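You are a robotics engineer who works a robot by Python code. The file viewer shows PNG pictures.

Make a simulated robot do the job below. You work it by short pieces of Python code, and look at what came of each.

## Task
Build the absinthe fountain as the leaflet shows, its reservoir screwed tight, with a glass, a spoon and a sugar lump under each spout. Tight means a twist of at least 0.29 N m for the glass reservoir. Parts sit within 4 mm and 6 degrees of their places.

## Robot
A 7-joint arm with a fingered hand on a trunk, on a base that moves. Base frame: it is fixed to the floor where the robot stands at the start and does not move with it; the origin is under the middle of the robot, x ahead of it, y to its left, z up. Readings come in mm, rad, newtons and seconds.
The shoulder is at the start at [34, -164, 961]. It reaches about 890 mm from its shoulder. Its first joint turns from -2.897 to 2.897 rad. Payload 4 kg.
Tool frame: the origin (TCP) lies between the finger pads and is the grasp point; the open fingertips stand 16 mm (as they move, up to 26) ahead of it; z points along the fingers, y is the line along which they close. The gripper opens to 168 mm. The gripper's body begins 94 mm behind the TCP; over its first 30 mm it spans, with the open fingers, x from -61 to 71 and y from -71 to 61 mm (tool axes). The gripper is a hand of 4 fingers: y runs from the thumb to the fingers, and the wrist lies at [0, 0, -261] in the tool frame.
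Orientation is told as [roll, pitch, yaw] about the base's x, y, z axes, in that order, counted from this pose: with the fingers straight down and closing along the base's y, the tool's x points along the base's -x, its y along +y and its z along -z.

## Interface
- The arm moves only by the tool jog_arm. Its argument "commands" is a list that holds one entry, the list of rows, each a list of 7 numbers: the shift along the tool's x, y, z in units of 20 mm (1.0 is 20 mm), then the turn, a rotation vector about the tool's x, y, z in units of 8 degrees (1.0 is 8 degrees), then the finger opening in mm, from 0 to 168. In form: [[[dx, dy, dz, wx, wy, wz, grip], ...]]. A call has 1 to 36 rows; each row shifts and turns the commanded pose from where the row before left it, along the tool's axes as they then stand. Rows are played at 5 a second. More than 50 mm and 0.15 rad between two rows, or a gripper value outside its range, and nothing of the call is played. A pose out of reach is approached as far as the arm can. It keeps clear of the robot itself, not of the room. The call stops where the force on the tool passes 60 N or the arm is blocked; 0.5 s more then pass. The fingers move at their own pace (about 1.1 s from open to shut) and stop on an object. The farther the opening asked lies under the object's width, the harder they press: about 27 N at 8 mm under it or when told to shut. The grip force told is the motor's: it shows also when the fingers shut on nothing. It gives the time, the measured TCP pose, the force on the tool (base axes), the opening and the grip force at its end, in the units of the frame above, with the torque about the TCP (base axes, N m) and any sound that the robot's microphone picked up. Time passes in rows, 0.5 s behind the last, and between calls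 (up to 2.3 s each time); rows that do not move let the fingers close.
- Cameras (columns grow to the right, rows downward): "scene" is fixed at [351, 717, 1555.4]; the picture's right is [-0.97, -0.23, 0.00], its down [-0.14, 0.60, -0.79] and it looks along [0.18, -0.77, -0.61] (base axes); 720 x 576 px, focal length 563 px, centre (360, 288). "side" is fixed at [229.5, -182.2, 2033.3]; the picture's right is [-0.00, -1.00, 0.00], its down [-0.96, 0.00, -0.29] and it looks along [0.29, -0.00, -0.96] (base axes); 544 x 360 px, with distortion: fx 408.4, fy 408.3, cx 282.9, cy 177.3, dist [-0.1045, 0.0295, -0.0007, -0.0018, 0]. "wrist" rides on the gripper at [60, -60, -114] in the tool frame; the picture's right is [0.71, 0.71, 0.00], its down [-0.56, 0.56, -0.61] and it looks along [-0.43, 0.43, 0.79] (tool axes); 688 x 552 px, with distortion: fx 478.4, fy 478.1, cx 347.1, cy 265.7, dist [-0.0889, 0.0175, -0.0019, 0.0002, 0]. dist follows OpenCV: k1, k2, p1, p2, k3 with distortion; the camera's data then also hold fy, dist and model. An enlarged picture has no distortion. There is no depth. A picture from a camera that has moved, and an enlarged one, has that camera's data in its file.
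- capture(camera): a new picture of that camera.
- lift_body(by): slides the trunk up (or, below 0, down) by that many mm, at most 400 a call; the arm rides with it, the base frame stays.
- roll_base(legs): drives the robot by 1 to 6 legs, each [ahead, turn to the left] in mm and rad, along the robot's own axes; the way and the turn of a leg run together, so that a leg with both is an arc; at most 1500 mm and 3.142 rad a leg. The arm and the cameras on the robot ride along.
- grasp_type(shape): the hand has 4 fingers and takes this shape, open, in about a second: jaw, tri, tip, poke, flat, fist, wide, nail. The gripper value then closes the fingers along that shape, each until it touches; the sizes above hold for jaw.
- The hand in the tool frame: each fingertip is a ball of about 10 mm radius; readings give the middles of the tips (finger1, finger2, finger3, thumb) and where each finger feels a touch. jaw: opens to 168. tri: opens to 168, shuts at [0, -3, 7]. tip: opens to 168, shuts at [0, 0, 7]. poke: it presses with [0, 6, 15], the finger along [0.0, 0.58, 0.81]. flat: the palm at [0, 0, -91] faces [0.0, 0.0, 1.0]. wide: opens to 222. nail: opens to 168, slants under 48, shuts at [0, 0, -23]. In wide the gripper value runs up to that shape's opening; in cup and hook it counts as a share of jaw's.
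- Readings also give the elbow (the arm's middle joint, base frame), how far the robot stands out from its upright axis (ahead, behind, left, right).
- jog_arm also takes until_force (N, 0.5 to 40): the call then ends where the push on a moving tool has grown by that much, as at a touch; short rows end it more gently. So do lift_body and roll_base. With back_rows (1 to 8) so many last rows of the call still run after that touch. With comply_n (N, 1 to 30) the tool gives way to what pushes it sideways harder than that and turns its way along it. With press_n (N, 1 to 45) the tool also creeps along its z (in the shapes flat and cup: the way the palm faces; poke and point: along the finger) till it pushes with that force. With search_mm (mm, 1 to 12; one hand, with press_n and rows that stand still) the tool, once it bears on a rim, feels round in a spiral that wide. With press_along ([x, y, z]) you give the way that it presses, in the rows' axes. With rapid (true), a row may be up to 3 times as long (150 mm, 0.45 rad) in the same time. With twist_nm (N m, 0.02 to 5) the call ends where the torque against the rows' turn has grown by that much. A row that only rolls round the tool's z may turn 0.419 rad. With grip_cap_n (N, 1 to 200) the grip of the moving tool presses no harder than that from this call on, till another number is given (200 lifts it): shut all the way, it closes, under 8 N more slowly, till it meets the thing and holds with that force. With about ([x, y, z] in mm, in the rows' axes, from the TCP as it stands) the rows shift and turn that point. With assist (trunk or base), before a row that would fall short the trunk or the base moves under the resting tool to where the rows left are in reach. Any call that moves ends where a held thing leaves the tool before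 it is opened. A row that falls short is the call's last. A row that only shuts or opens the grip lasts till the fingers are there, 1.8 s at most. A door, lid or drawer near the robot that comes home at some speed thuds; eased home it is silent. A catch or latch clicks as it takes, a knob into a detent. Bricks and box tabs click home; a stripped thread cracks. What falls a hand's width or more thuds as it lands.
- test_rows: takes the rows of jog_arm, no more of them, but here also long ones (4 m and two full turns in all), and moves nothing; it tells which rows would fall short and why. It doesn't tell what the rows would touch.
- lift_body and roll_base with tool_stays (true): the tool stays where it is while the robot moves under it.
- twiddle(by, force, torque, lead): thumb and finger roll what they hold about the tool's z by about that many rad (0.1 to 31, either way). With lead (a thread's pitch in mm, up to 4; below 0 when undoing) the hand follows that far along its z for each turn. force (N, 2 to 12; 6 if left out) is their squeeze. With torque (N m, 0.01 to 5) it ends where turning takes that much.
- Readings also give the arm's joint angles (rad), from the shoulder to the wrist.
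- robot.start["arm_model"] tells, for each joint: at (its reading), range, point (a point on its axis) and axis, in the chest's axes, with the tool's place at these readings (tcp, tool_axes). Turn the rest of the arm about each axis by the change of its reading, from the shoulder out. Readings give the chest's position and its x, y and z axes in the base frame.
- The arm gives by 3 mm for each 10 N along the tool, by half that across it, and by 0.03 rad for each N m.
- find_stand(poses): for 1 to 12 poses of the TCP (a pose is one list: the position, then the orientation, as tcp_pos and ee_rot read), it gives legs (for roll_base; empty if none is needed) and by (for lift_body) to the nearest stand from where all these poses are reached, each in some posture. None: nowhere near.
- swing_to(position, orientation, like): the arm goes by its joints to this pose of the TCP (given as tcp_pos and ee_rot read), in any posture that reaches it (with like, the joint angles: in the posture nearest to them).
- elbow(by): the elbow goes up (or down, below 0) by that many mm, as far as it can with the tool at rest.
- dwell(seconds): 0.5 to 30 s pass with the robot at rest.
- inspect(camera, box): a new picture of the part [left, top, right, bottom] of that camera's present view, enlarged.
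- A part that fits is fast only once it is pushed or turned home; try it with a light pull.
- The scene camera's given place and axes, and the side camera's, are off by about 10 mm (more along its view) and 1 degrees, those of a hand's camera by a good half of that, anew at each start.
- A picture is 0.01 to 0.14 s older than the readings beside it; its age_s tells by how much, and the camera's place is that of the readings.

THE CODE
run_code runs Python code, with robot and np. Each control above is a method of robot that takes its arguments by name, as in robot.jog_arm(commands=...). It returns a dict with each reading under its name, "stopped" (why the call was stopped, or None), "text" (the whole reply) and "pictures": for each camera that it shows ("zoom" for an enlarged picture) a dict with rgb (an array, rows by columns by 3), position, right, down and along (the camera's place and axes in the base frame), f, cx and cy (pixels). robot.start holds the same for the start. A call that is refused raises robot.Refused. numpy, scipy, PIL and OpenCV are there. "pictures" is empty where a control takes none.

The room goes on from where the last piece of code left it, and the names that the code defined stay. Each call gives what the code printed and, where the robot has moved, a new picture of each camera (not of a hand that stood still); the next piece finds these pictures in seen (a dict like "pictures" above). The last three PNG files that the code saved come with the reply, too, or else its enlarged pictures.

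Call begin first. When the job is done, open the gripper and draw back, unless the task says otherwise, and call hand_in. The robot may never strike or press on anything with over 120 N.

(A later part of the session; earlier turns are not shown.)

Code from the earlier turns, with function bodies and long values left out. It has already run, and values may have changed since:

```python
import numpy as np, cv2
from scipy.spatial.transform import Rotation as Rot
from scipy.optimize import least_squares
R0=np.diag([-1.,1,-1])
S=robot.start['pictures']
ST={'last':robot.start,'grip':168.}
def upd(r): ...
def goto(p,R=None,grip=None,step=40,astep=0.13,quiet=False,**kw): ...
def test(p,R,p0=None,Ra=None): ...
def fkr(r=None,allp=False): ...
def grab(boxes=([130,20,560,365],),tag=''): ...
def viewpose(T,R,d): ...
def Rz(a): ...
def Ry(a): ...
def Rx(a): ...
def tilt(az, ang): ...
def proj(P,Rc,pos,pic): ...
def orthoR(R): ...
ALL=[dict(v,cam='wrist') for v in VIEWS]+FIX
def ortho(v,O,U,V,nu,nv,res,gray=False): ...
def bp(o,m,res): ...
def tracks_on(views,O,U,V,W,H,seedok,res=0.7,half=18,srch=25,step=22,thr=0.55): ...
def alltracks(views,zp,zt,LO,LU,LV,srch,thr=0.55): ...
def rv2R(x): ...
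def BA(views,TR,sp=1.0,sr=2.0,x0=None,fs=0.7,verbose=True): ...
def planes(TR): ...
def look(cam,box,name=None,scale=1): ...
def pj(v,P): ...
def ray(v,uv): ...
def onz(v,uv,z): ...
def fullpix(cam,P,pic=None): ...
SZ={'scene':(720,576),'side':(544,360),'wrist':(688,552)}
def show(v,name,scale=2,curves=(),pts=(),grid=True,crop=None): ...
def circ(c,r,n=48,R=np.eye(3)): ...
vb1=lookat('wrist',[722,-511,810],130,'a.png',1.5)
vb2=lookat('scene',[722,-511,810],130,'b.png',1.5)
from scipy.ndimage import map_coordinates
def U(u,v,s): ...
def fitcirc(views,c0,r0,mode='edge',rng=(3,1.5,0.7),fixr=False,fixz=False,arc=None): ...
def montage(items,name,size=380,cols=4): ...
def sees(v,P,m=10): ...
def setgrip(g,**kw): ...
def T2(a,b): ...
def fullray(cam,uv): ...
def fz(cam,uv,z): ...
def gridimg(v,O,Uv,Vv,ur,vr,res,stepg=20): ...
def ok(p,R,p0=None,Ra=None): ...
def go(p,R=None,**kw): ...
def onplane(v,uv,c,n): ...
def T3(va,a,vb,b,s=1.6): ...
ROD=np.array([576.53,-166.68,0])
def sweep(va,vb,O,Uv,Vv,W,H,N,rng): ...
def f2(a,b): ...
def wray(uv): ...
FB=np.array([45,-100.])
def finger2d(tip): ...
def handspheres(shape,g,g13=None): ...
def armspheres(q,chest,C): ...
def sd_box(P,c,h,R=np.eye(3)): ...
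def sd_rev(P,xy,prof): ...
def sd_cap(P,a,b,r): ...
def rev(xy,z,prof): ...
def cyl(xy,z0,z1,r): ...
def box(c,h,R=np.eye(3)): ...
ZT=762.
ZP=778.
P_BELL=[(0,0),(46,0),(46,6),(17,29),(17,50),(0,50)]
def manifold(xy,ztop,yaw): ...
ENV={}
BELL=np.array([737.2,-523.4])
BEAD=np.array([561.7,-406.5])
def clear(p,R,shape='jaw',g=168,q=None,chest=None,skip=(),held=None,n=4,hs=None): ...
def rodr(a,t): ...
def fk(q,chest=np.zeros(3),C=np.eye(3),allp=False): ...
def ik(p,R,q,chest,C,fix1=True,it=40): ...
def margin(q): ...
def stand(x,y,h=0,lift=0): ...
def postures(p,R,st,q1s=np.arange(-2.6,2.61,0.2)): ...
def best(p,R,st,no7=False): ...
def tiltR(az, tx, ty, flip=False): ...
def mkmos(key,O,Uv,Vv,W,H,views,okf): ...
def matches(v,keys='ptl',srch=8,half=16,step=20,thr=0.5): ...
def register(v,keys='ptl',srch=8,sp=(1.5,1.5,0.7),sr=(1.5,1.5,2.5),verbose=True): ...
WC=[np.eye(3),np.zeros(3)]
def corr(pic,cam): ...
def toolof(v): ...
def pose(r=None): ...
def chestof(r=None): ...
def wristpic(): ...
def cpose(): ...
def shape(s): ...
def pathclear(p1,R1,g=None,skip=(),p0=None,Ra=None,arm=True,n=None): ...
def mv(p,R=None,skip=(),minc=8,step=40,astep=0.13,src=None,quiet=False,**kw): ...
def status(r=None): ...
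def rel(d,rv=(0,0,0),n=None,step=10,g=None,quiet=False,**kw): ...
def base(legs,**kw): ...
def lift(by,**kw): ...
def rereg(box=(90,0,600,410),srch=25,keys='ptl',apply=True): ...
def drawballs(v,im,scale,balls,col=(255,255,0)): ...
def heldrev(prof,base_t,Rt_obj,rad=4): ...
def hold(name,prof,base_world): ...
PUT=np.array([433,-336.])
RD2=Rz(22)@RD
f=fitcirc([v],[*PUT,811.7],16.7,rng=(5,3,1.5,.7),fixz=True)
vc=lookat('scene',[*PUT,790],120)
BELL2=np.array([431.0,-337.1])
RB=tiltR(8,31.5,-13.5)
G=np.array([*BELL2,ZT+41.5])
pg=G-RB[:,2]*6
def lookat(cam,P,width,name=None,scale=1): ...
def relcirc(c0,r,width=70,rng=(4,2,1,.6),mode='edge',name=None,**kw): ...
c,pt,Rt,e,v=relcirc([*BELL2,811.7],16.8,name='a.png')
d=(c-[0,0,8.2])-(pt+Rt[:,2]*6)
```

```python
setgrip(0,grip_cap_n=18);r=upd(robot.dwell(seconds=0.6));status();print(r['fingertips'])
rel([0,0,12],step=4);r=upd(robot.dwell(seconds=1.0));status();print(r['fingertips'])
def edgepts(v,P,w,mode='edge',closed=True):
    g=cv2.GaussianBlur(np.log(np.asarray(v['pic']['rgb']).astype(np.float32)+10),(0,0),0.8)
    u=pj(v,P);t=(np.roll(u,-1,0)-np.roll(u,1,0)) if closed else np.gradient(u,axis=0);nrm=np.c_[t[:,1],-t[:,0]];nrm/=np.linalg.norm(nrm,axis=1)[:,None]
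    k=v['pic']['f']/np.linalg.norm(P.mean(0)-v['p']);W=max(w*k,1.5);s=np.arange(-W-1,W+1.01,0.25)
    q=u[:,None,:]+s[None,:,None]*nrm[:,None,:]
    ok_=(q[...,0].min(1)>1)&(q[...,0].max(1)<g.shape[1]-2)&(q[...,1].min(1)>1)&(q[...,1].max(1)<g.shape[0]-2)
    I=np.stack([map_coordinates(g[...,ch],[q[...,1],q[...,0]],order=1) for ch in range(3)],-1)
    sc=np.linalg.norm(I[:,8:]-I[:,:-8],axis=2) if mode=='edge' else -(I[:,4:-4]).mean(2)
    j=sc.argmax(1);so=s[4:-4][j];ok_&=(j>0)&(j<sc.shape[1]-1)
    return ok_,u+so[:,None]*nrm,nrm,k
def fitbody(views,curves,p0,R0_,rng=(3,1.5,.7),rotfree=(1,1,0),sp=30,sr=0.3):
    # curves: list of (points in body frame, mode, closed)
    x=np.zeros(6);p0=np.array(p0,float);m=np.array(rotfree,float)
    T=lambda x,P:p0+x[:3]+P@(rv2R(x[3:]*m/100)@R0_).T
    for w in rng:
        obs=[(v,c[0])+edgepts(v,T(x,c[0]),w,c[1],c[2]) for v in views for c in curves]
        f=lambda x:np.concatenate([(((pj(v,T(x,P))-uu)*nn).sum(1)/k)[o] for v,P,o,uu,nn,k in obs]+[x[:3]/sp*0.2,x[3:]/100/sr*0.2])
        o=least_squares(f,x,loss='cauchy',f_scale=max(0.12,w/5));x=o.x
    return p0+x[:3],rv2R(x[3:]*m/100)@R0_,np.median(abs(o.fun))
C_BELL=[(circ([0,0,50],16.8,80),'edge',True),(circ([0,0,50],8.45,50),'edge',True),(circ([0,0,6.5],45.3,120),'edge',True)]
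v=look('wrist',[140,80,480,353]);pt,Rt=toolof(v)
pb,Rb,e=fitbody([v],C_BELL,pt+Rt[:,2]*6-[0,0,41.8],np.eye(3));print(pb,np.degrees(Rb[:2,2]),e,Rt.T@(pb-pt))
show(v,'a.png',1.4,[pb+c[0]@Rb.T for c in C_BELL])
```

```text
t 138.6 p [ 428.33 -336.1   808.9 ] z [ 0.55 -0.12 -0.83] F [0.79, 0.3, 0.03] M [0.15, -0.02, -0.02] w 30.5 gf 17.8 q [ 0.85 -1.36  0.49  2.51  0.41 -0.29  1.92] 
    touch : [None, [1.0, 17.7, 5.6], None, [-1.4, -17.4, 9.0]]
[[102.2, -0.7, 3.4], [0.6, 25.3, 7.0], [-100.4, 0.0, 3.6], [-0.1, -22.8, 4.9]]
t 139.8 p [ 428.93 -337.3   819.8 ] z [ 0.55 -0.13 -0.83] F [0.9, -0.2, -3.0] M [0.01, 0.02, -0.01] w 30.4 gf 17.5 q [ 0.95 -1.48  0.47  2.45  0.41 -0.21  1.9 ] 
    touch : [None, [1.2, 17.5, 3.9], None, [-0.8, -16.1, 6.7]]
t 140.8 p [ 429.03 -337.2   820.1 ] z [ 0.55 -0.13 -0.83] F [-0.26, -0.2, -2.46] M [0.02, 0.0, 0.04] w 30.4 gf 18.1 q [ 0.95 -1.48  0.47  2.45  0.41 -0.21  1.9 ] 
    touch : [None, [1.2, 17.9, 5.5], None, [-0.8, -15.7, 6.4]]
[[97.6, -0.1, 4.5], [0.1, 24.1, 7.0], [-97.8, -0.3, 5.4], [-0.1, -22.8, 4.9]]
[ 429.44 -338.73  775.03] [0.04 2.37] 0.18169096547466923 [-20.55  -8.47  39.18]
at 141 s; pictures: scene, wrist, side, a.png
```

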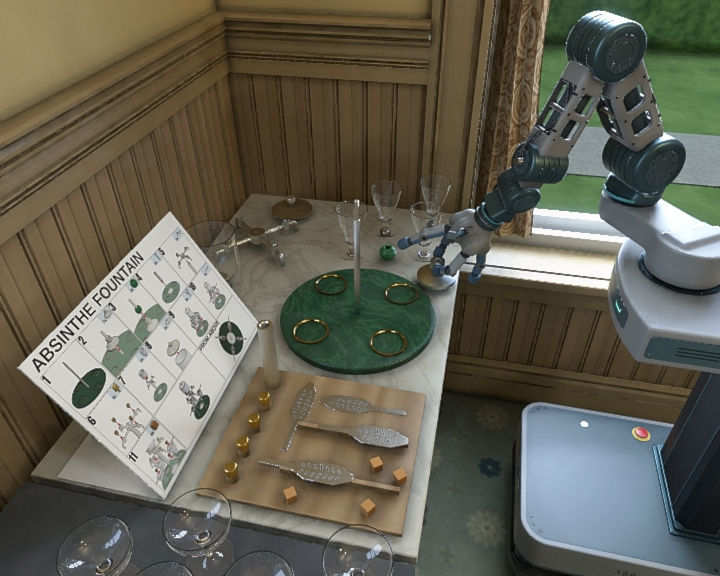

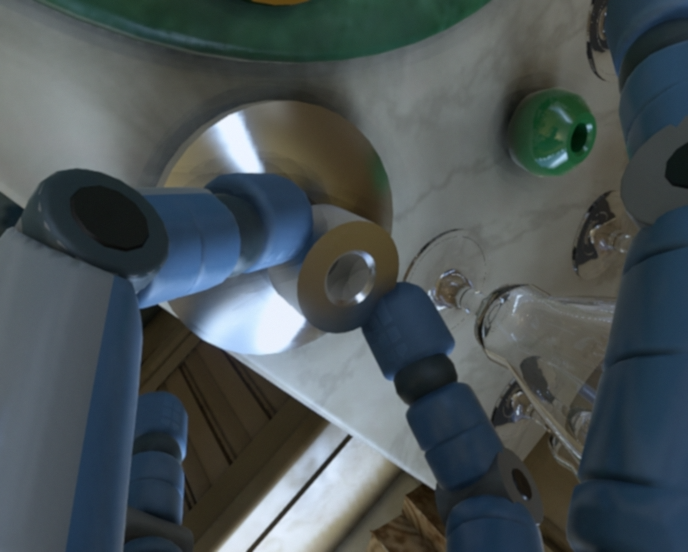

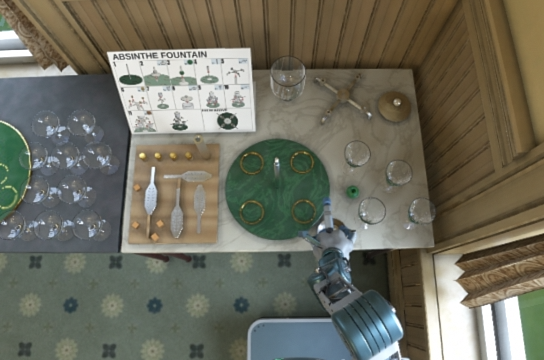

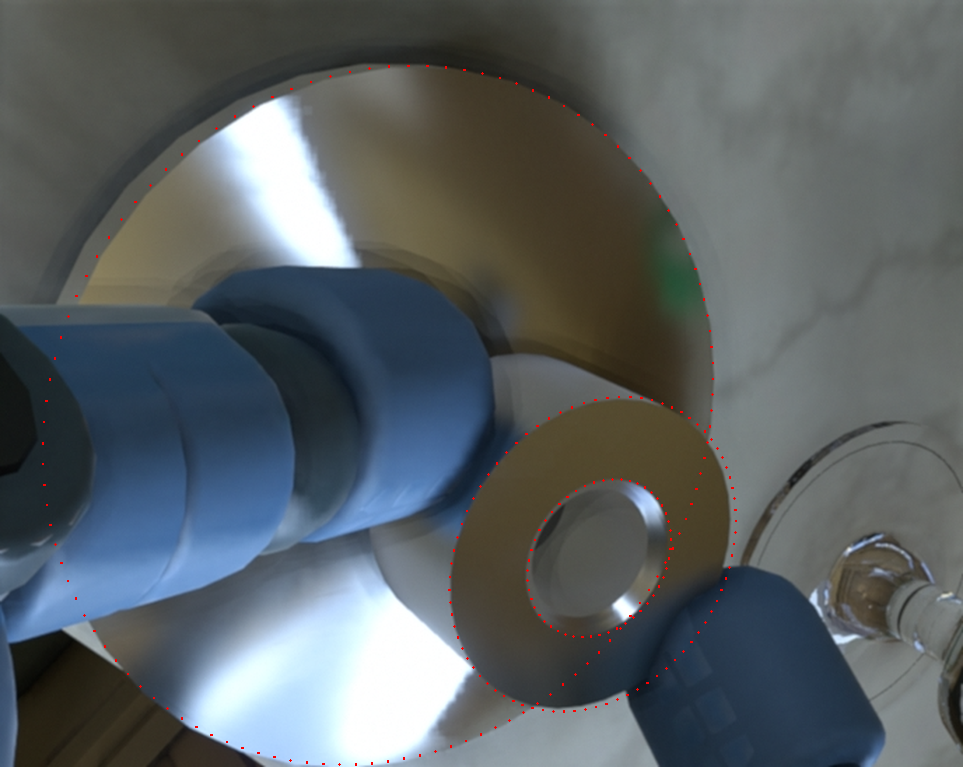

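```python
sk=fitcirc([vb1,vb2,ALL[7],ALL[8]],[*BELL,768.5],45.3,rng=(1.5,1,.6));print(sk)
cl=fitcirc([vb1,vb2,ALL[7],ALL[8]],[*BELL,811.7],16.8,rng=(1,.6));print(cl)
C_BELL=[(circ([0,0,50],16.8,80),'edge',True),(circ([0,0,50],8.45,50),'edge',True),(circ([0,0,sk[0][2]-cl[0][2]+50],sk[1],120),'edge',True)]
for cv_ in (C_BELL,C_BELL[:2]):
    pb,Rb,e=fitbody([v],cv_,pt+Rt[:,2]*6-[0,0,41.8],np.eye(3),rng=(2,1,.5,.4));print(pb,np.degrees(Rb[:2,2]),e,Rt.T@(pb-pt))
def handfrom(r=None):
    ft=np.array((r or ST['last'])['fingertips']);S_=[];lab=[]
    for nm,dv,t in zip(('f1','f2','f3','th'),((1,0),(0,1),(-1,0),(0,-1)),ft):
        k,t=finger2d((t[0]*dv[0]+t[1]*dv[1],t[2]))
        for s in np.linspace(0,1,6): q=FB+(k-FB)*s;S_.append([dv[0]*q[0],dv[1]*q[0],q[1],12]);lab.append(nm+'p')
        for s in np.linspace(0.17,1,7): q=k+(t-k)*s;S_.append([dv[0]*q[0],dv[1]*q[0],q[1],10 if s>0.99 else 11]);lab.append(nm+('t' if s>0.7 else 'd'))
    H,l=handspheres('jaw',50);return np.r_[np.array(S_),H[52:]],lab+l[52:]
H,lab=handfrom();R=RB;p=np.array([*ROD[:2],ZP+60])-R[:,2]*6;P=H[:,:3]@R.T+p;d=ENV['rod'](P)-H[:,3]
for l in sorted(set(lab)): print(l,round(min(x for x,k in zip(d,lab) if k==l),1),end='; ')
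print('lowest',(P[:,2]-H[:,3]).min()-ZP-60)
vc=lookat('scene',pt+[-30,0,20],260,'a.png',1.5)
```

```text
(array([ 736.55, -522.78,  770.23]), np.float64(45.936939797964406), np.float64(0.20627126744779148))
(array([ 736.87, -523.38,  811.7 ]), np.float64(16.701358214168756), np.float64(0.15578750753415133))
[ 429.4  -339.65  772.17] [0.4 1.3] 0.12286008221821945 [-22.26  -8.24  41.64]
[ 429.21 -338.8   773.36] [0.43 1.3 ] 0.07154814354880412 [-21.6   -8.82  40.44]
cam 65.6; f1d 31.0; f1p 6.6; f1t 53.7; f2d 17.4; f2p 34.4; f2t 7.1; f3d 71.9; f3p 76.5; f3t 68.0; flange 30.1; palm 6.4; thd 25.4; thp 54.7; tht 5.9; lowest -59.19100363571249
at 141 s; pictures: a.png
```

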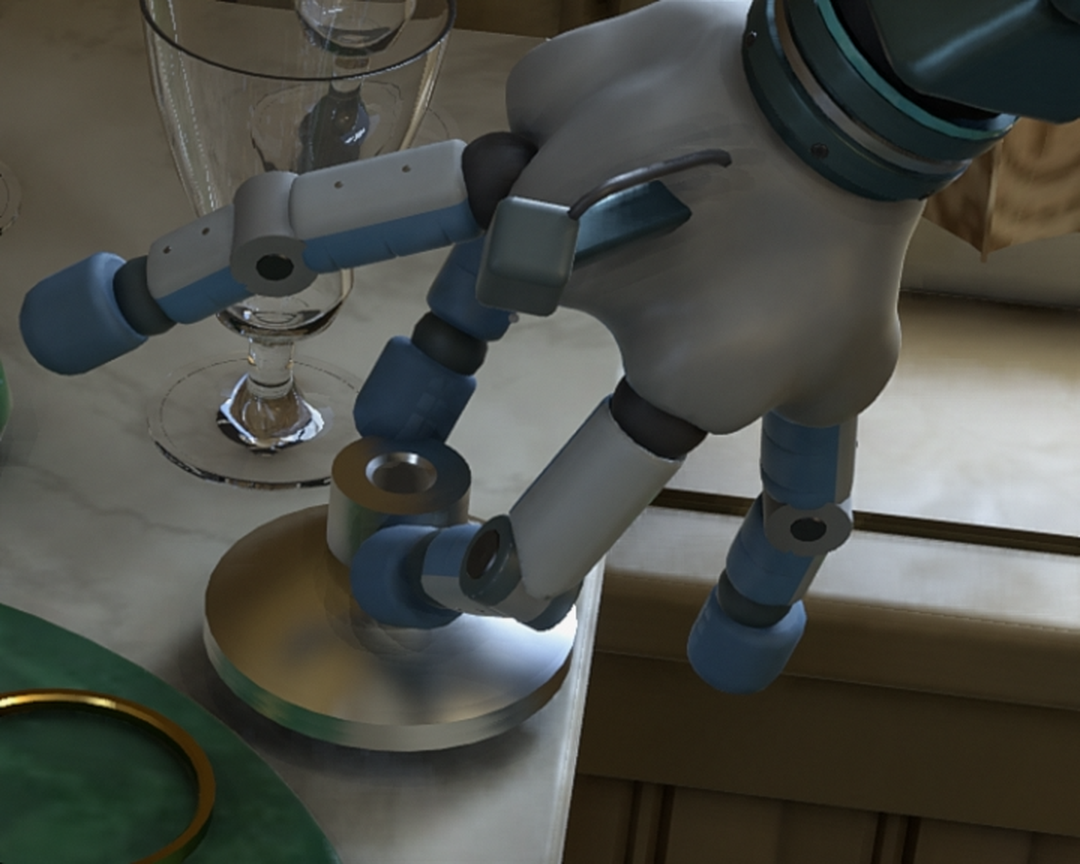

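```python
def pathclear(p1,R1,g=None,skip=(),p0=None,Ra=None,arm=True,n=None):
    if p0 is None: p0,Ra=pose()
    hs=handfrom() if g is None else handspheres(ST['shape'],g);rv=Rot.from_matrix(Ra.T@R1).as_rotvec()
    n=n or int(max(np.linalg.norm(p1-p0)/12,np.linalg.norm(rv)/0.08))+1
    q=np.array(ST['last']['joint angles']);ch=chestof();worst={}
    for s in np.linspace(0,1,n+1)[1:]:
        p=p0+(p1-p0)*s;R=Ra@rv2R(rv*s)
        if arm:
            qq=ik(p,R,q,*ch,fix1=False);q=q if qq is None else qq
        for d,k,l in clear(p,R,q=q if arm else None,chest=ch,skip=skip,held=ST['held'],hs=hs,n=6):
            if k not in worst or d<worst[k][0]: worst[k]=(d,k,l,round(float(s),2))
    return sorted(worst.values())[:4]
OB_t=Rt.T@(pb-pt);OB_R=Rt.T@Rb
ST['held']=heldrev(P_BELL,OB_t,OB_R);ENV.pop('bell')
RB2=Rx(0.9)@Ry(-0.4)@RB;print(np.degrees((RB2@OB_R)[:2,2]))
p=pose()[0]
mv([p[0],p[1],1115],RB2,step=25)
tgt=np.array([*ROD[:2],1062])-RB2@OB_t
mv(tgt,RB2,step=25,minc=5)
r=upd(robot.dwell(seconds=0.6));print(r['fingertips'])
v=look('wrist',[60,0,640,465]);register(v,'pt',8);pt,Rt=toolof(v)
v2=look('wrist',[140,80,480,353]);v2['R']=v['R'];v2['p']=v['p']
pb,Rb,e=fitbody([v2],C_BELL,pt+Rt@OB_t,Rt@OB_R,rng=(2,1,.5,.4));print(pb,np.degrees(Rb[:2,2]),e,Rt.T@(pb-pt))
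vc=lookat('scene',[*ROD[:2],1075],130)
pc_,Rc_,e=fitbody([vc],C_BELL,pb,Rb,rng=(2,1,.5),sp=1);print(pc_,np.degrees(Rc_[:2,2]),e)
show(vc,'a.png',1.4,[pb+c[0]@Rb.T for c in C_BELL]+[np.array([[*ROD[:2],z] for z in range(1000,1120,3)])])
```

```text
[0.13 0.52]
t 143.5 p [ 428.73 -335.7  1115.9 ] z [ 0.55 -0.11 -0.83] F [0.0, 0.0, -3.0] M [0.05, 0.01, -0.02] w 30.3 gf 18.3 q [ 0.89 -1.46 -0.29  2.07  0.61  0.81  1.39] 
    touch : [None, [0.5, 17.3, 5.6], None, [-0.7, -17.7, 7.7]]
   clr [(14.3, 'plate', 'held', 0.04), (22.3, 'table', 'held', 0.04)]
t 145.8 p [ 573.43 -166.55 1109.  ] z [ 0.55 -0.12 -0.83] F [-0.3, -0.2, -2.0] M [0.01, 0.0, 0.03] w 30.2 gf 18.4 q [ 0.44 -1.12  0.27  1.51  0.71  0.83  1.41] 
    touch : [None, [0.9, 17.1, 4.7], None, [-1.1, -17.8, 7.1]]
   clr [(10.0, 'rod', 'held', 1.0), (180.8, 'glass2', 'held', 0.05)]
[[97.6, -0.1, 4.5], [-0.3, 23.5, 5.6], [-97.8, -0.3, 5.4], [-0.3, -23.4, 6.3]]
reg [-1.22 -0.51  0.16 -2.52 -1.72 -2.6 ] {'p': (36, 38), 't': (105, 174)} med 0.36
[ 576.07 -168.66 1059.58] [-0.14  2.79] 0.09873667494638394 [-22.52  -7.23  42.22]
[ 575.43 -165.46 1061.5 ] [-0.38  2.66] 0.09256152668668972
at 146 s; pictures: scene, wrist, side, a.png
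```

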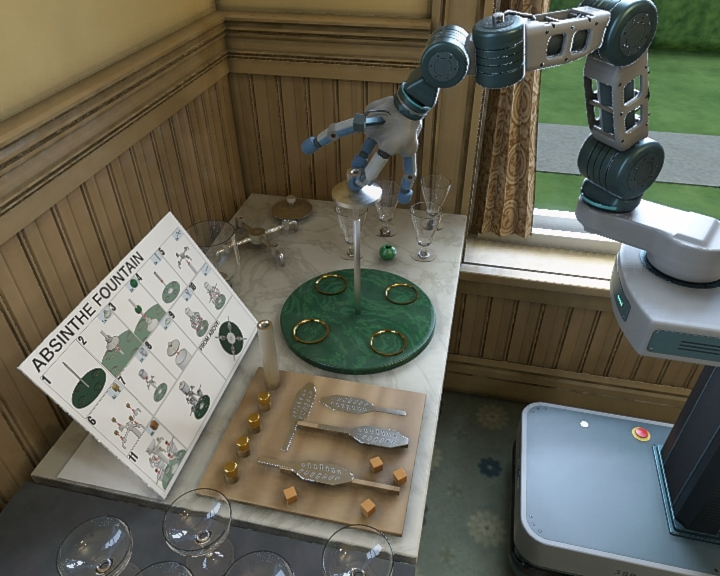

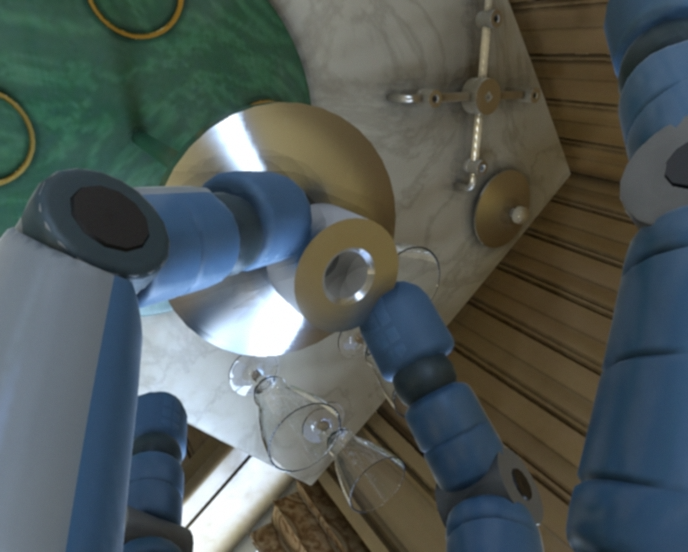

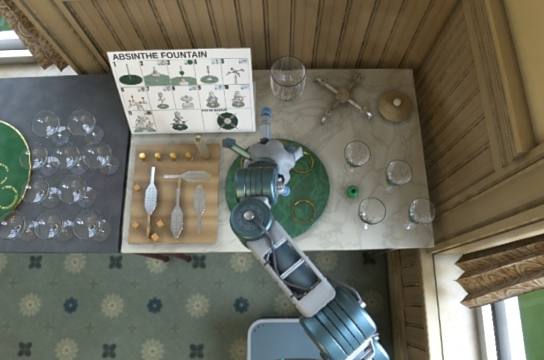

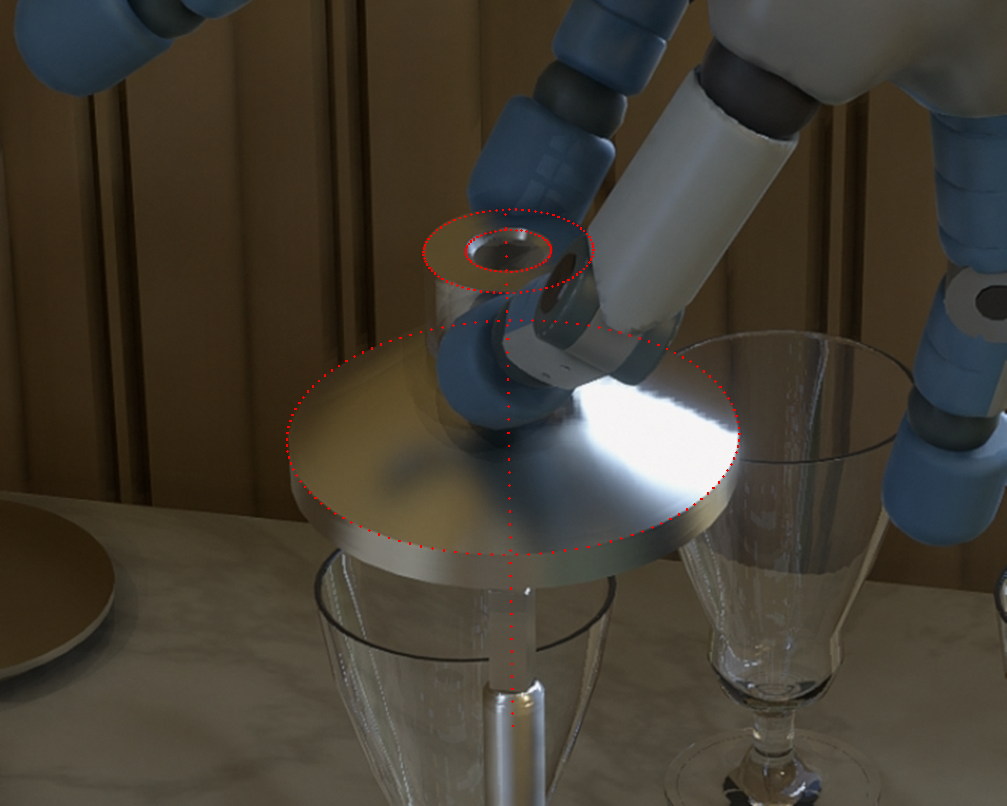

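```python
rel([0.4,1.0,-3],n=1,quiet=True)
r=rel([0,-0.5,-50],step=5,until_force=5)
if not r['stopped']: r=rel([0,-0.5,-30],step=5,until_force=5)
def bellcheck(name=None):
    global pb,Rb,pt,Rt
    v=look('wrist',[140,80,480,353]);pt,Rt=toolof(v)
    pb,Rb,e=fitbody([v],C_BELL,pt+Rt@OB_t,Rt@OB_R,rng=(3,2,1,.5,.4));print('bell',pb,np.degrees(Rb[:2,2]),e,Rt.T@(pb-pt))
    if name: show(v,name,1.3,[pb+c[0]@Rb.T for c in C_BELL])
bellcheck('a.png')
vc=lookat('scene',[*ROD[:2],1040],200,'b.png',1.3)
```

```text
t 149.8 p [ 573.73 -166.15 1055.6 ] z [ 0.55 -0.11 -0.83] F [-0.5, -1.0, -2.0] M [0.0, 0.02, 0.01] w 30.2 gf 17.7 q [ 0.49 -1.18  0.32  1.63  0.61  0.69  1.55] 
    touch : [None, [0.9, 17.4, 5.2], None, [-1.1, -16.9, 7.3]]
t 151.6 p [ 575.02 -164.65 1025.3 ] z [ 0.55 -0.11 -0.83] F [-0.3, -0.5, -0.9] M [0.04, 0.0, -0.03] w 30.2 gf 17.9 q [ 0.52 -1.19  0.36  1.68  0.56  0.62  1.61] 
    touch : [None, [1.4, 16.5, 5.1], None, [-0.5, -17.6, 6.7]]
bell [ 576.56 -168.54  978.7 ] [0.47 2.73] 0.10468696795335637 [-22.81  -7.19  41.83]
at 152 s; pictures: scene, wrist, side, a.png, b.png
```

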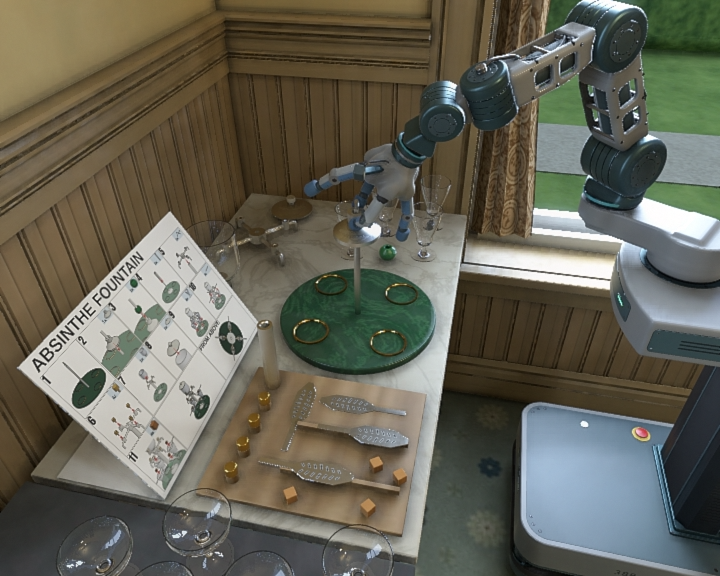

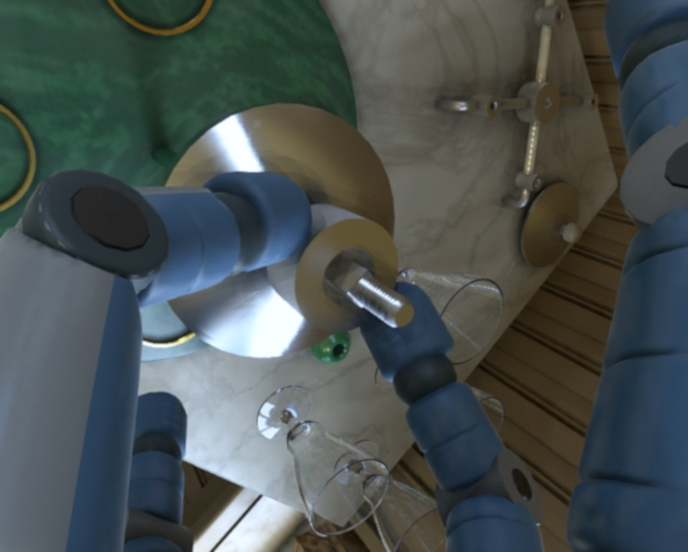

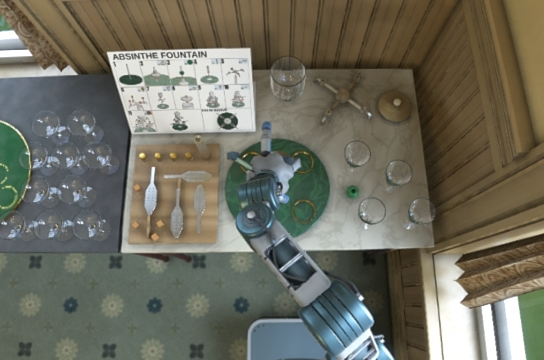

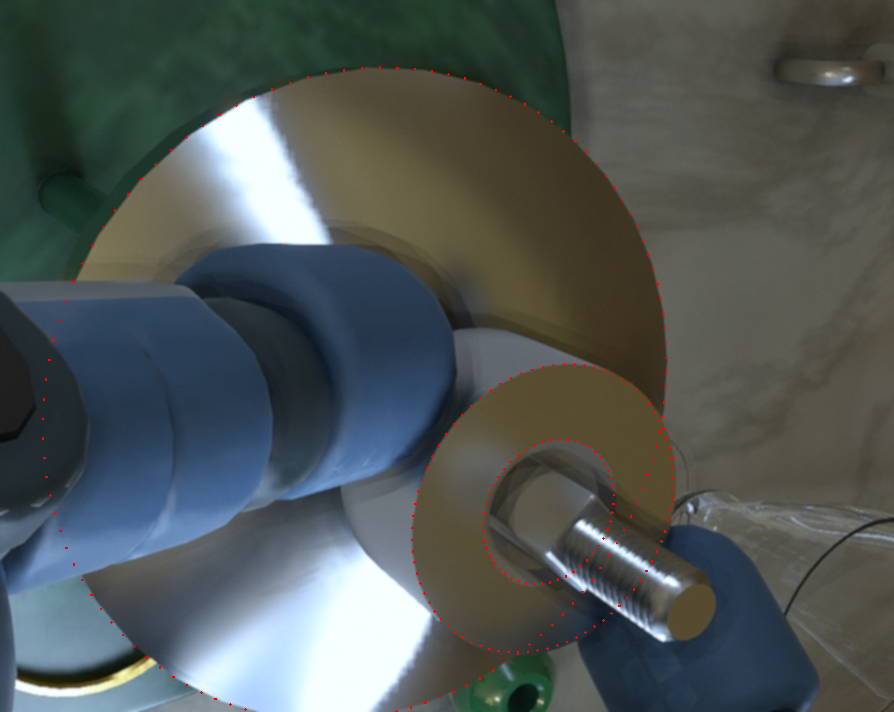

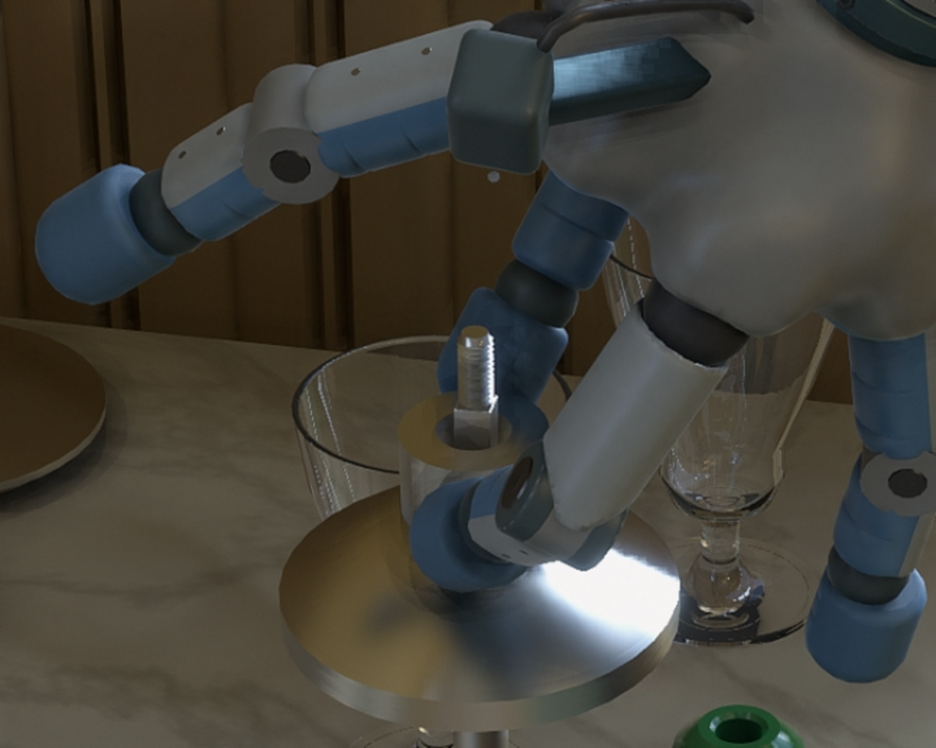

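```python
print(pathclear(pose()[0]-[0,0,175],pose()[1],skip=('rod',)))
r=rel([0,-0.3,-50],step=5,until_force=6)
if not r['stopped']: r=rel([0,0,-60],step=5,until_force=6)
bellcheck()
vc=lookat('scene',[*ROD[:2],990],260,'b.png',1.3)
vc=lookat('side',[*ROD[:2],1020],200,'a.png',1.6)
```

```text
[(7.1, 'plate', 'f3t', 1.0), (23.1, 'table', 'f3t', 1.0), (149.0, 'board', 'held', 1.0), (157.7, 'tube', 'cam', 1.0)]
t 154.3 p [ 575.42 -164.65  973.  ] z [ 0.55 -0.11 -0.83] F [-0.4, -0.2, -1.6] M [0.15, 0.04, 0.02] w 29.8 gf 17.9 q [ 0.59 -1.27  0.48  1.7   0.52  0.5   1.7 ] 
    touch : [None, [1.2, 17.9, 5.2], None, [-0.2, -15.9, 6.7]]
t 157.2 p [ 574.73 -166.45  913.9 ] z [ 0.55 -0.11 -0.83] F [0.6, -0.1, -0.8] M [0.11, 0.04, 0.02] w 29.8 gf 18.0 q [ 0.6  -1.28  0.6   1.75  0.48  0.35  1.78] 
    touch : [None, [0.4, 18.6, 5.1], None, [-0.9, -16.8, 6.5]]
bell [ 577.37 -169.84  866.03] [-0.15  1.65] 0.10413991581780856 [-22.11  -7.6   41.94]
at 157 s; pictures: scene, wrist, side, b.png, a.png
```

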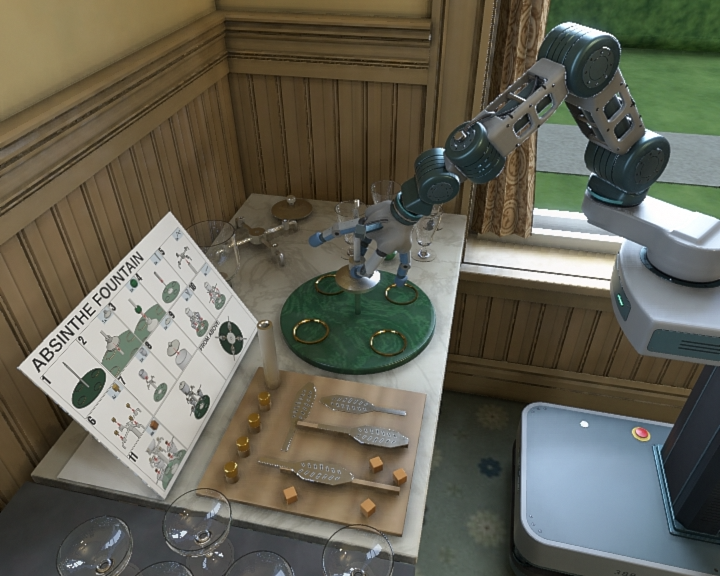

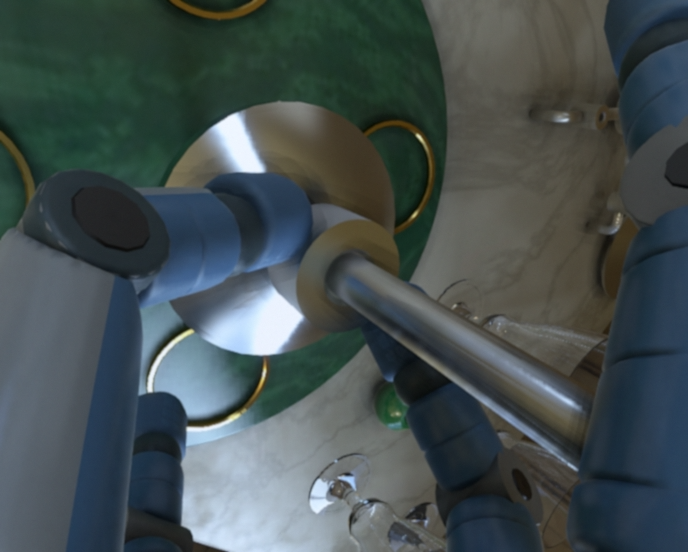

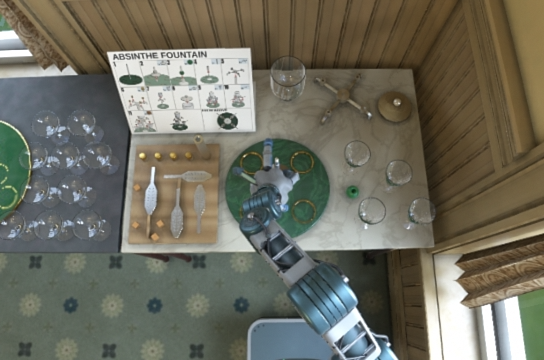

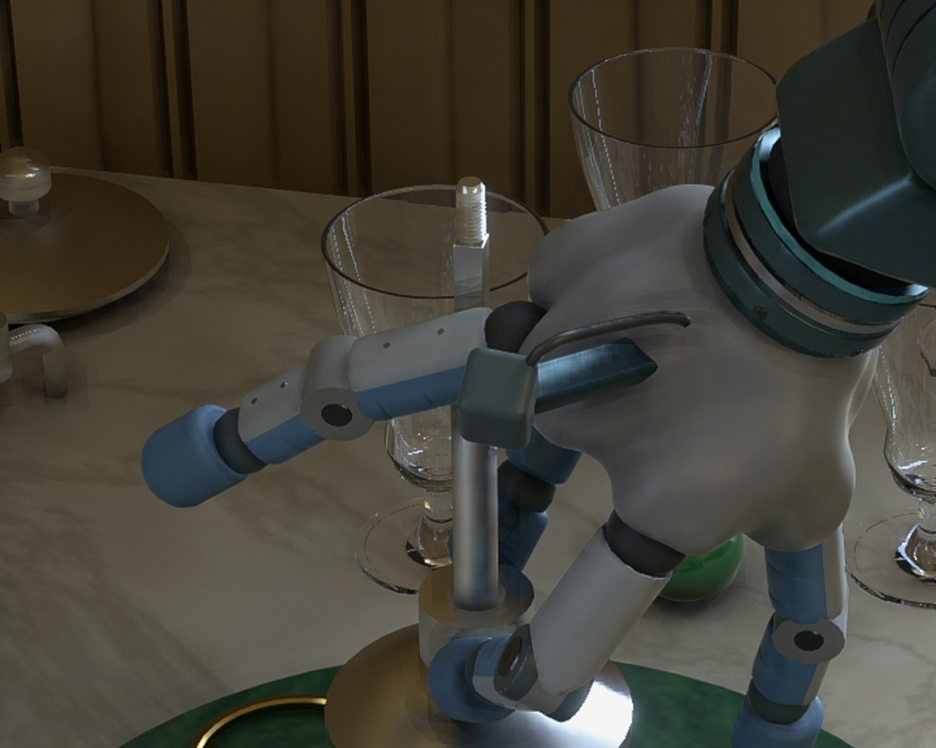

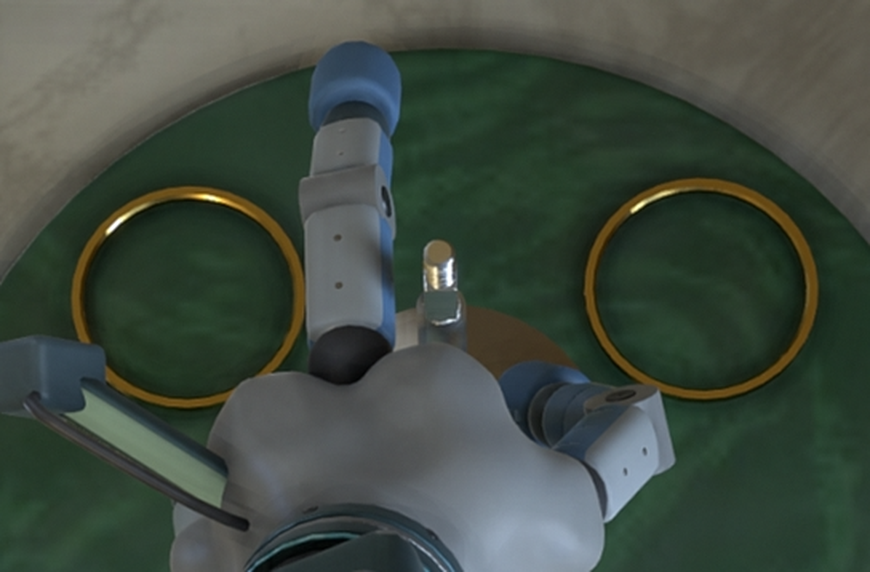

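```python
r=rel([0,0.5,-66],step=5,until_force=6)
bellcheck();print(clear(pt,Rt,hs=handfrom(),skip=('rod',)),clear(pt,Rt,'tip',50,skip=('rod',)))
```

```text
t 160.3 p [ 574.12 -165.85  847.9 ] z [ 0.55 -0.11 -0.83] F [-0.1, -2.9, 0.3] M [0.08, -0.02, 0.02] w 29.9 gf 18.4 q [ 0.59 -1.26  0.76  1.75  0.46  0.2   1.86] 
    touch : [None, [1.5, 17.5, 4.4], None, [-0.6, -16.5, 7.4]]
bell [ 577.68 -168.31  799.98] [0.15 1.6 ] 0.11602715429531613 [-22.32  -7.12  41.89]
[(4.7, 'plate', 'f3t'), (20.7, 'table', 'f3t'), (150.2, 'board', 'thp'), (157.5, 'tube', 'cam')] [(5.5, 'plate', 'f3t'), (21.5, 'table', 'f3t'), (145.1, 'board', 'thp'), (154.4, 'glass0', 'f2p')]
at 160 s; pictures: scene, wrist, side, 262_zoom.png
```

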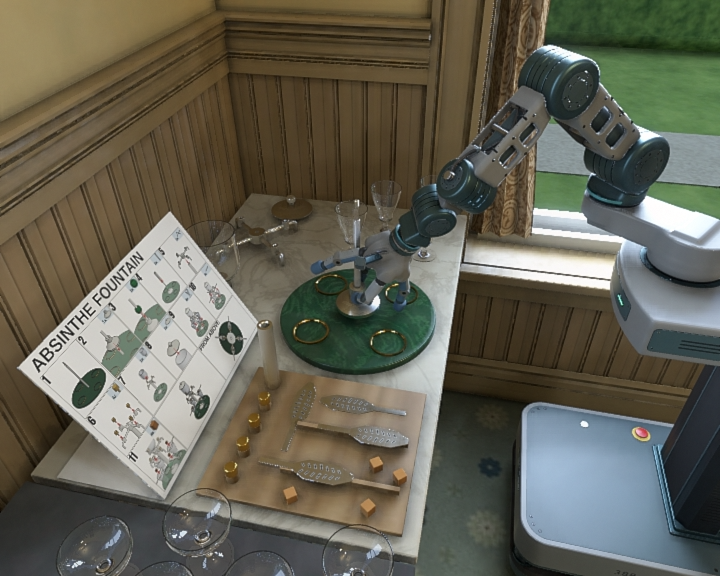

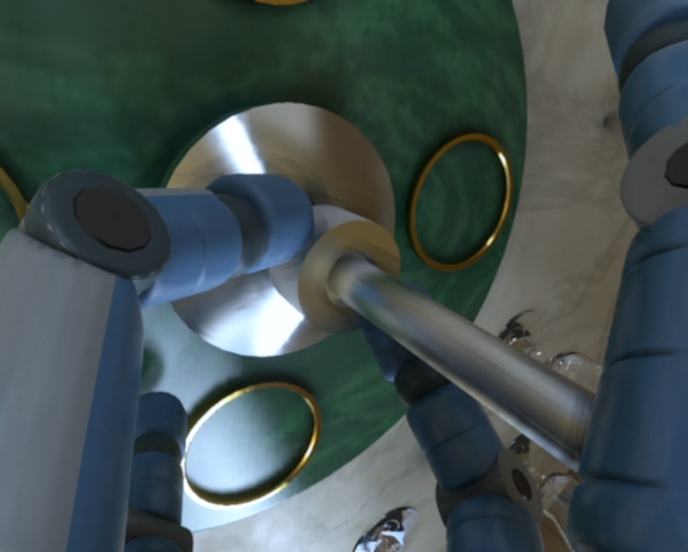

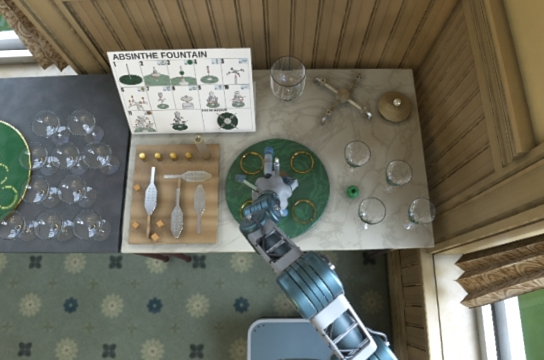

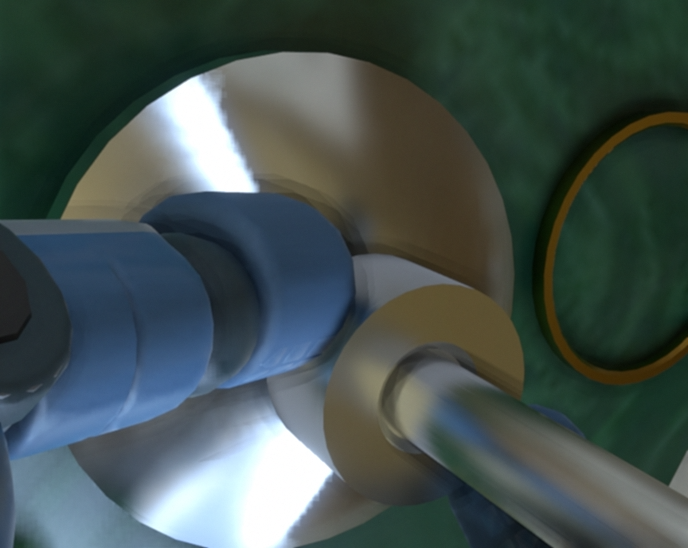

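```python
r=setgrip(60);status();print(r['text'].split('shape')[0][-100:])
ST['held']=None;ENV['bell']=rev(ROD,ZP,P_BELL)
p,R=pose();u=np.array([np.cos(np.radians(8)),np.sin(np.radians(8)),0]);w=np.array([-u[1],u[0],0])
p1=p+w*7-u*8+[0,0,20];p2=p1+w*14-u*140+[0,0,60]
print(pathclear(p1,R),pathclear(p2,R,p0=p1,Ra=R))
mv(p1,R,minc=3,step=10);mv(p2,R,minc=6,step=20)
vc=lookat('scene',[*ROD[:2],800],140);print(fitcirc([vc],[*ROD[:2],828],16.7,rng=(2,1,.6),fixr=True));show(vc,'a.png',1.3,[circ([*ROD[:2],828],16.7),circ([*ROD[:2],786],46)])
```

```text
t 161.8 p [ 575.72 -164.35  848.  ] z [ 0.55 -0.11 -0.83] F [0.14, -0.64, -0.3] M [-0.01, 0.01, -0.01] w 58.5 gf 0.1 q [ 0.59 -1.26  0.76  1.75  0.46  0.2   1.86] 
-0.2]
mean force: [0.14, -0.64, -0.3]
moment: [-0.01, 0.01, -0.01]
grip_width: 58.5
grip_force: 0.1

[(10.0, 'rod', 'palm', 0.5), (16.5, 'plate', 'f3t', 0.5), (19.9, 'bell', 'tht', 0.5), (32.5, 'table', 'f3t', 0.5)] [(14.9, 'rod', 'f1p', 0.08), (31.1, 'plate', 'f3t', 0.08), (34.4, 'bell', 'tht', 0.08), (47.1, 'table', 'f3t', 0.08)]
t 162.8 p [ 565.61 -158.97  867.5 ] z [ 0.55 -0.11 -0.83] F [-0.9, 0.5, 0.1] M [-0.02, 0.01, -0.03] w 58.5 gf 0.0 q [ 0.58 -1.28  0.69  1.78  0.48  0.24  1.86] 
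   clr [(10.0, 'rod', 'palm', 0.5), (16.5, 'plate', 'f3t', 0.5)]
t 164.8 p [ 426.02 -164.1   928.5 ] z [ 0.55 -0.11 -0.83] F [0.1, -0.2, -0.2] M [0.0, 0.01, 0.0] w 58.6 gf 0.0 q [ 0.65 -1.67  0.28  2.23  0.6   0.35  2.11] 
   clr [(14.9, 'rod', 'f1p', 0.08), (30.6, 'plate', 'f3t', 0.08)]
(array([ 572.27, -151.83,  840.05]), 16.7, np.float64(0.04217449692946647))
at 165 s; pictures: scene, wrist, side, a.png
```

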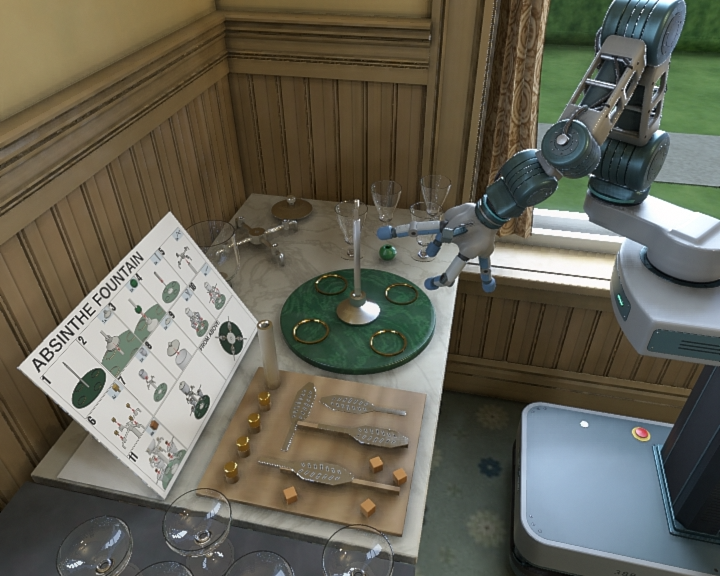

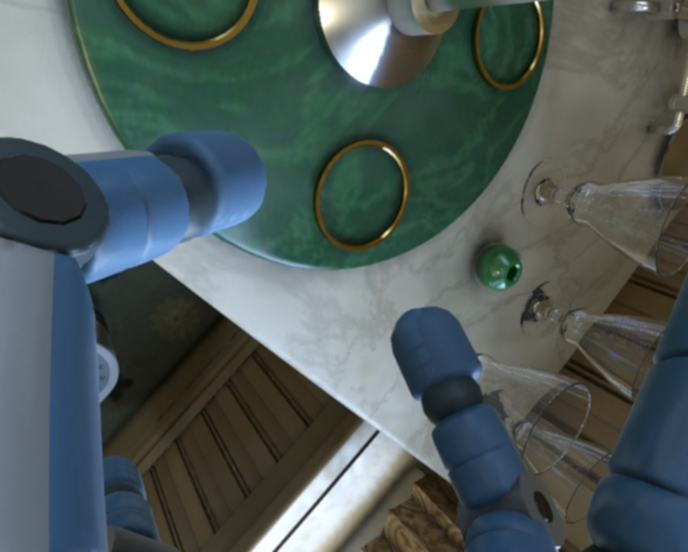

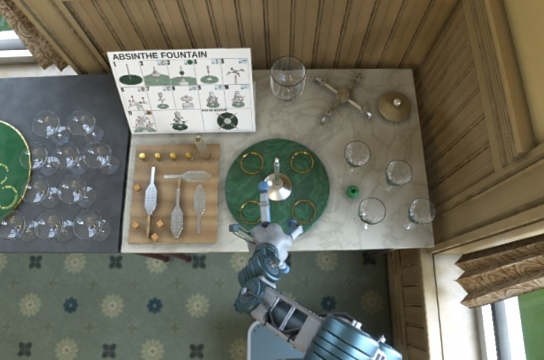

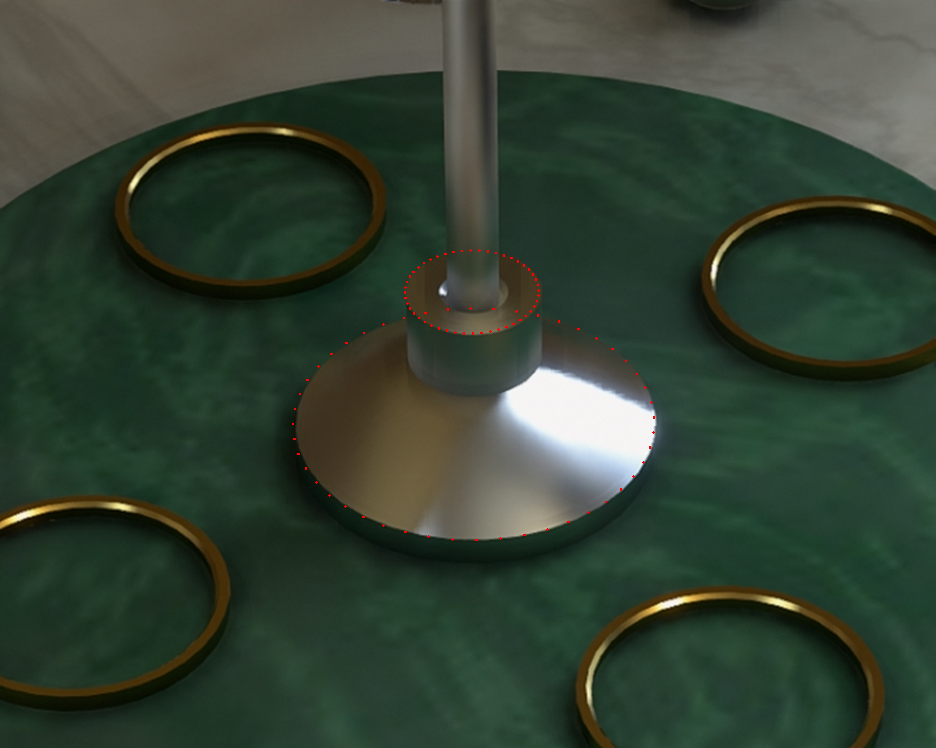

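```python
res=[]
hs=handspheres('jaw',56)
for laz in range(60,181,15):
    for ang in (0,10,15,20):
        for yaw in range(-180,180,10):
            R=tilt(laz+180,ang)@Rz(yaw)@R0
            zc=max(18,10.5+37.5*max(abs(R[2,0]),abs(R[2,1])))
            p=np.array([*BEAD,ZT+zc])-R[:,2]*6
            c=clear(p,R,hs=hs,skip=('bead','table','table2','coupes','backwall','leaflet','board','rail1','rail2','tube','res','lid','manifold','key0','key1','key2','key3','cube0','cube1','cube2','cube3'),n=2)
            res.append((c[0][0],laz,ang,yaw,round(zc,1),c))
for ang in (0,10,15,20):
    for x in sorted([r for r in res if r[2]==ang],key=lambda a:-a[0])[:4]: print(x)
```

```text
(-6.4, 60, 0, -120, 18, [(-6.4, 'glass0', 'palm'), (-4.7, 'glass2', 'palm')])
(-6.4, 60, 0, -30, 18, [(-6.4, 'glass0', 'palm'), (-4.7, 'glass2', 'palm')])
(-6.4, 60, 0, 60, 18, [(-6.4, 'glass0', 'palm'), (-4.7, 'glass2', 'palm')])
(-6.4, 60, 0, 150, 18, [(-6.4, 'glass0', 'palm'), (-4.7, 'glass2', 'palm')])
(-0.7, 105, 10, -120, 18, [(-0.7, 'glass2', 'palm'), (-0.0, 'glass0', 'f2p')])
(-0.7, 105, 10, 60, 18, [(-0.7, 'glass2', 'palm'), (-0.0, 'glass0', 'thp')])
(-1.1, 105, 10, -130, 18, [(-1.1, 'glass2', 'f3p'), (0.5, 'glass0', 'palm')])
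(-1.1, 105, 10, 50, 18, [(-1.1, 'glass2', 'f1p'), (0.5, 'glass0', 'palm')])
(-1.2, 105, 15, -170, np.float64(20.2), [(-1.2, 'glass0', 'f1p'), (1.0, 'glass2', 'f3p')])
(-1.2, 105, 15, -80, np.float64(20.2), [(-1.2, 'glass0', 'f2p'), (1.0, 'glass2', 'thp')])
(-1.2, 105, 15, 10, np.float64(20.2), [(-1.2, 'glass0', 'f3p'), (1.0, 'glass2', 'f1p')])
(-1.2, 105, 15, 100, np.float64(20.2), [(-1.2, 'glass0', 'thp'), (1.0, 'glass2', 'f2p')])
(1.9, 105, 20, -170, np.float64(23.3), [(1.9, 'glass0', 'f1p'), (3.9, 'glass2', 'f3p')])
(1.9, 105, 20, -80, np.float64(23.3), [(1.9, 'glass0', 'f2p'), (3.9, 'glass2', 'thp')])
(1.9, 105, 20, 10, np.float64(23.3), [(1.9, 'glass0', 'f3p'), (3.9, 'glass2', 'f1p')])
(1.9, 105, 20, 100, np.float64(23.3), [(1.9, 'glass0', 'thp'), (3.9, 'glass2', 'f2p')])
at 165 s; pictures: none, as the robot has not moved
```

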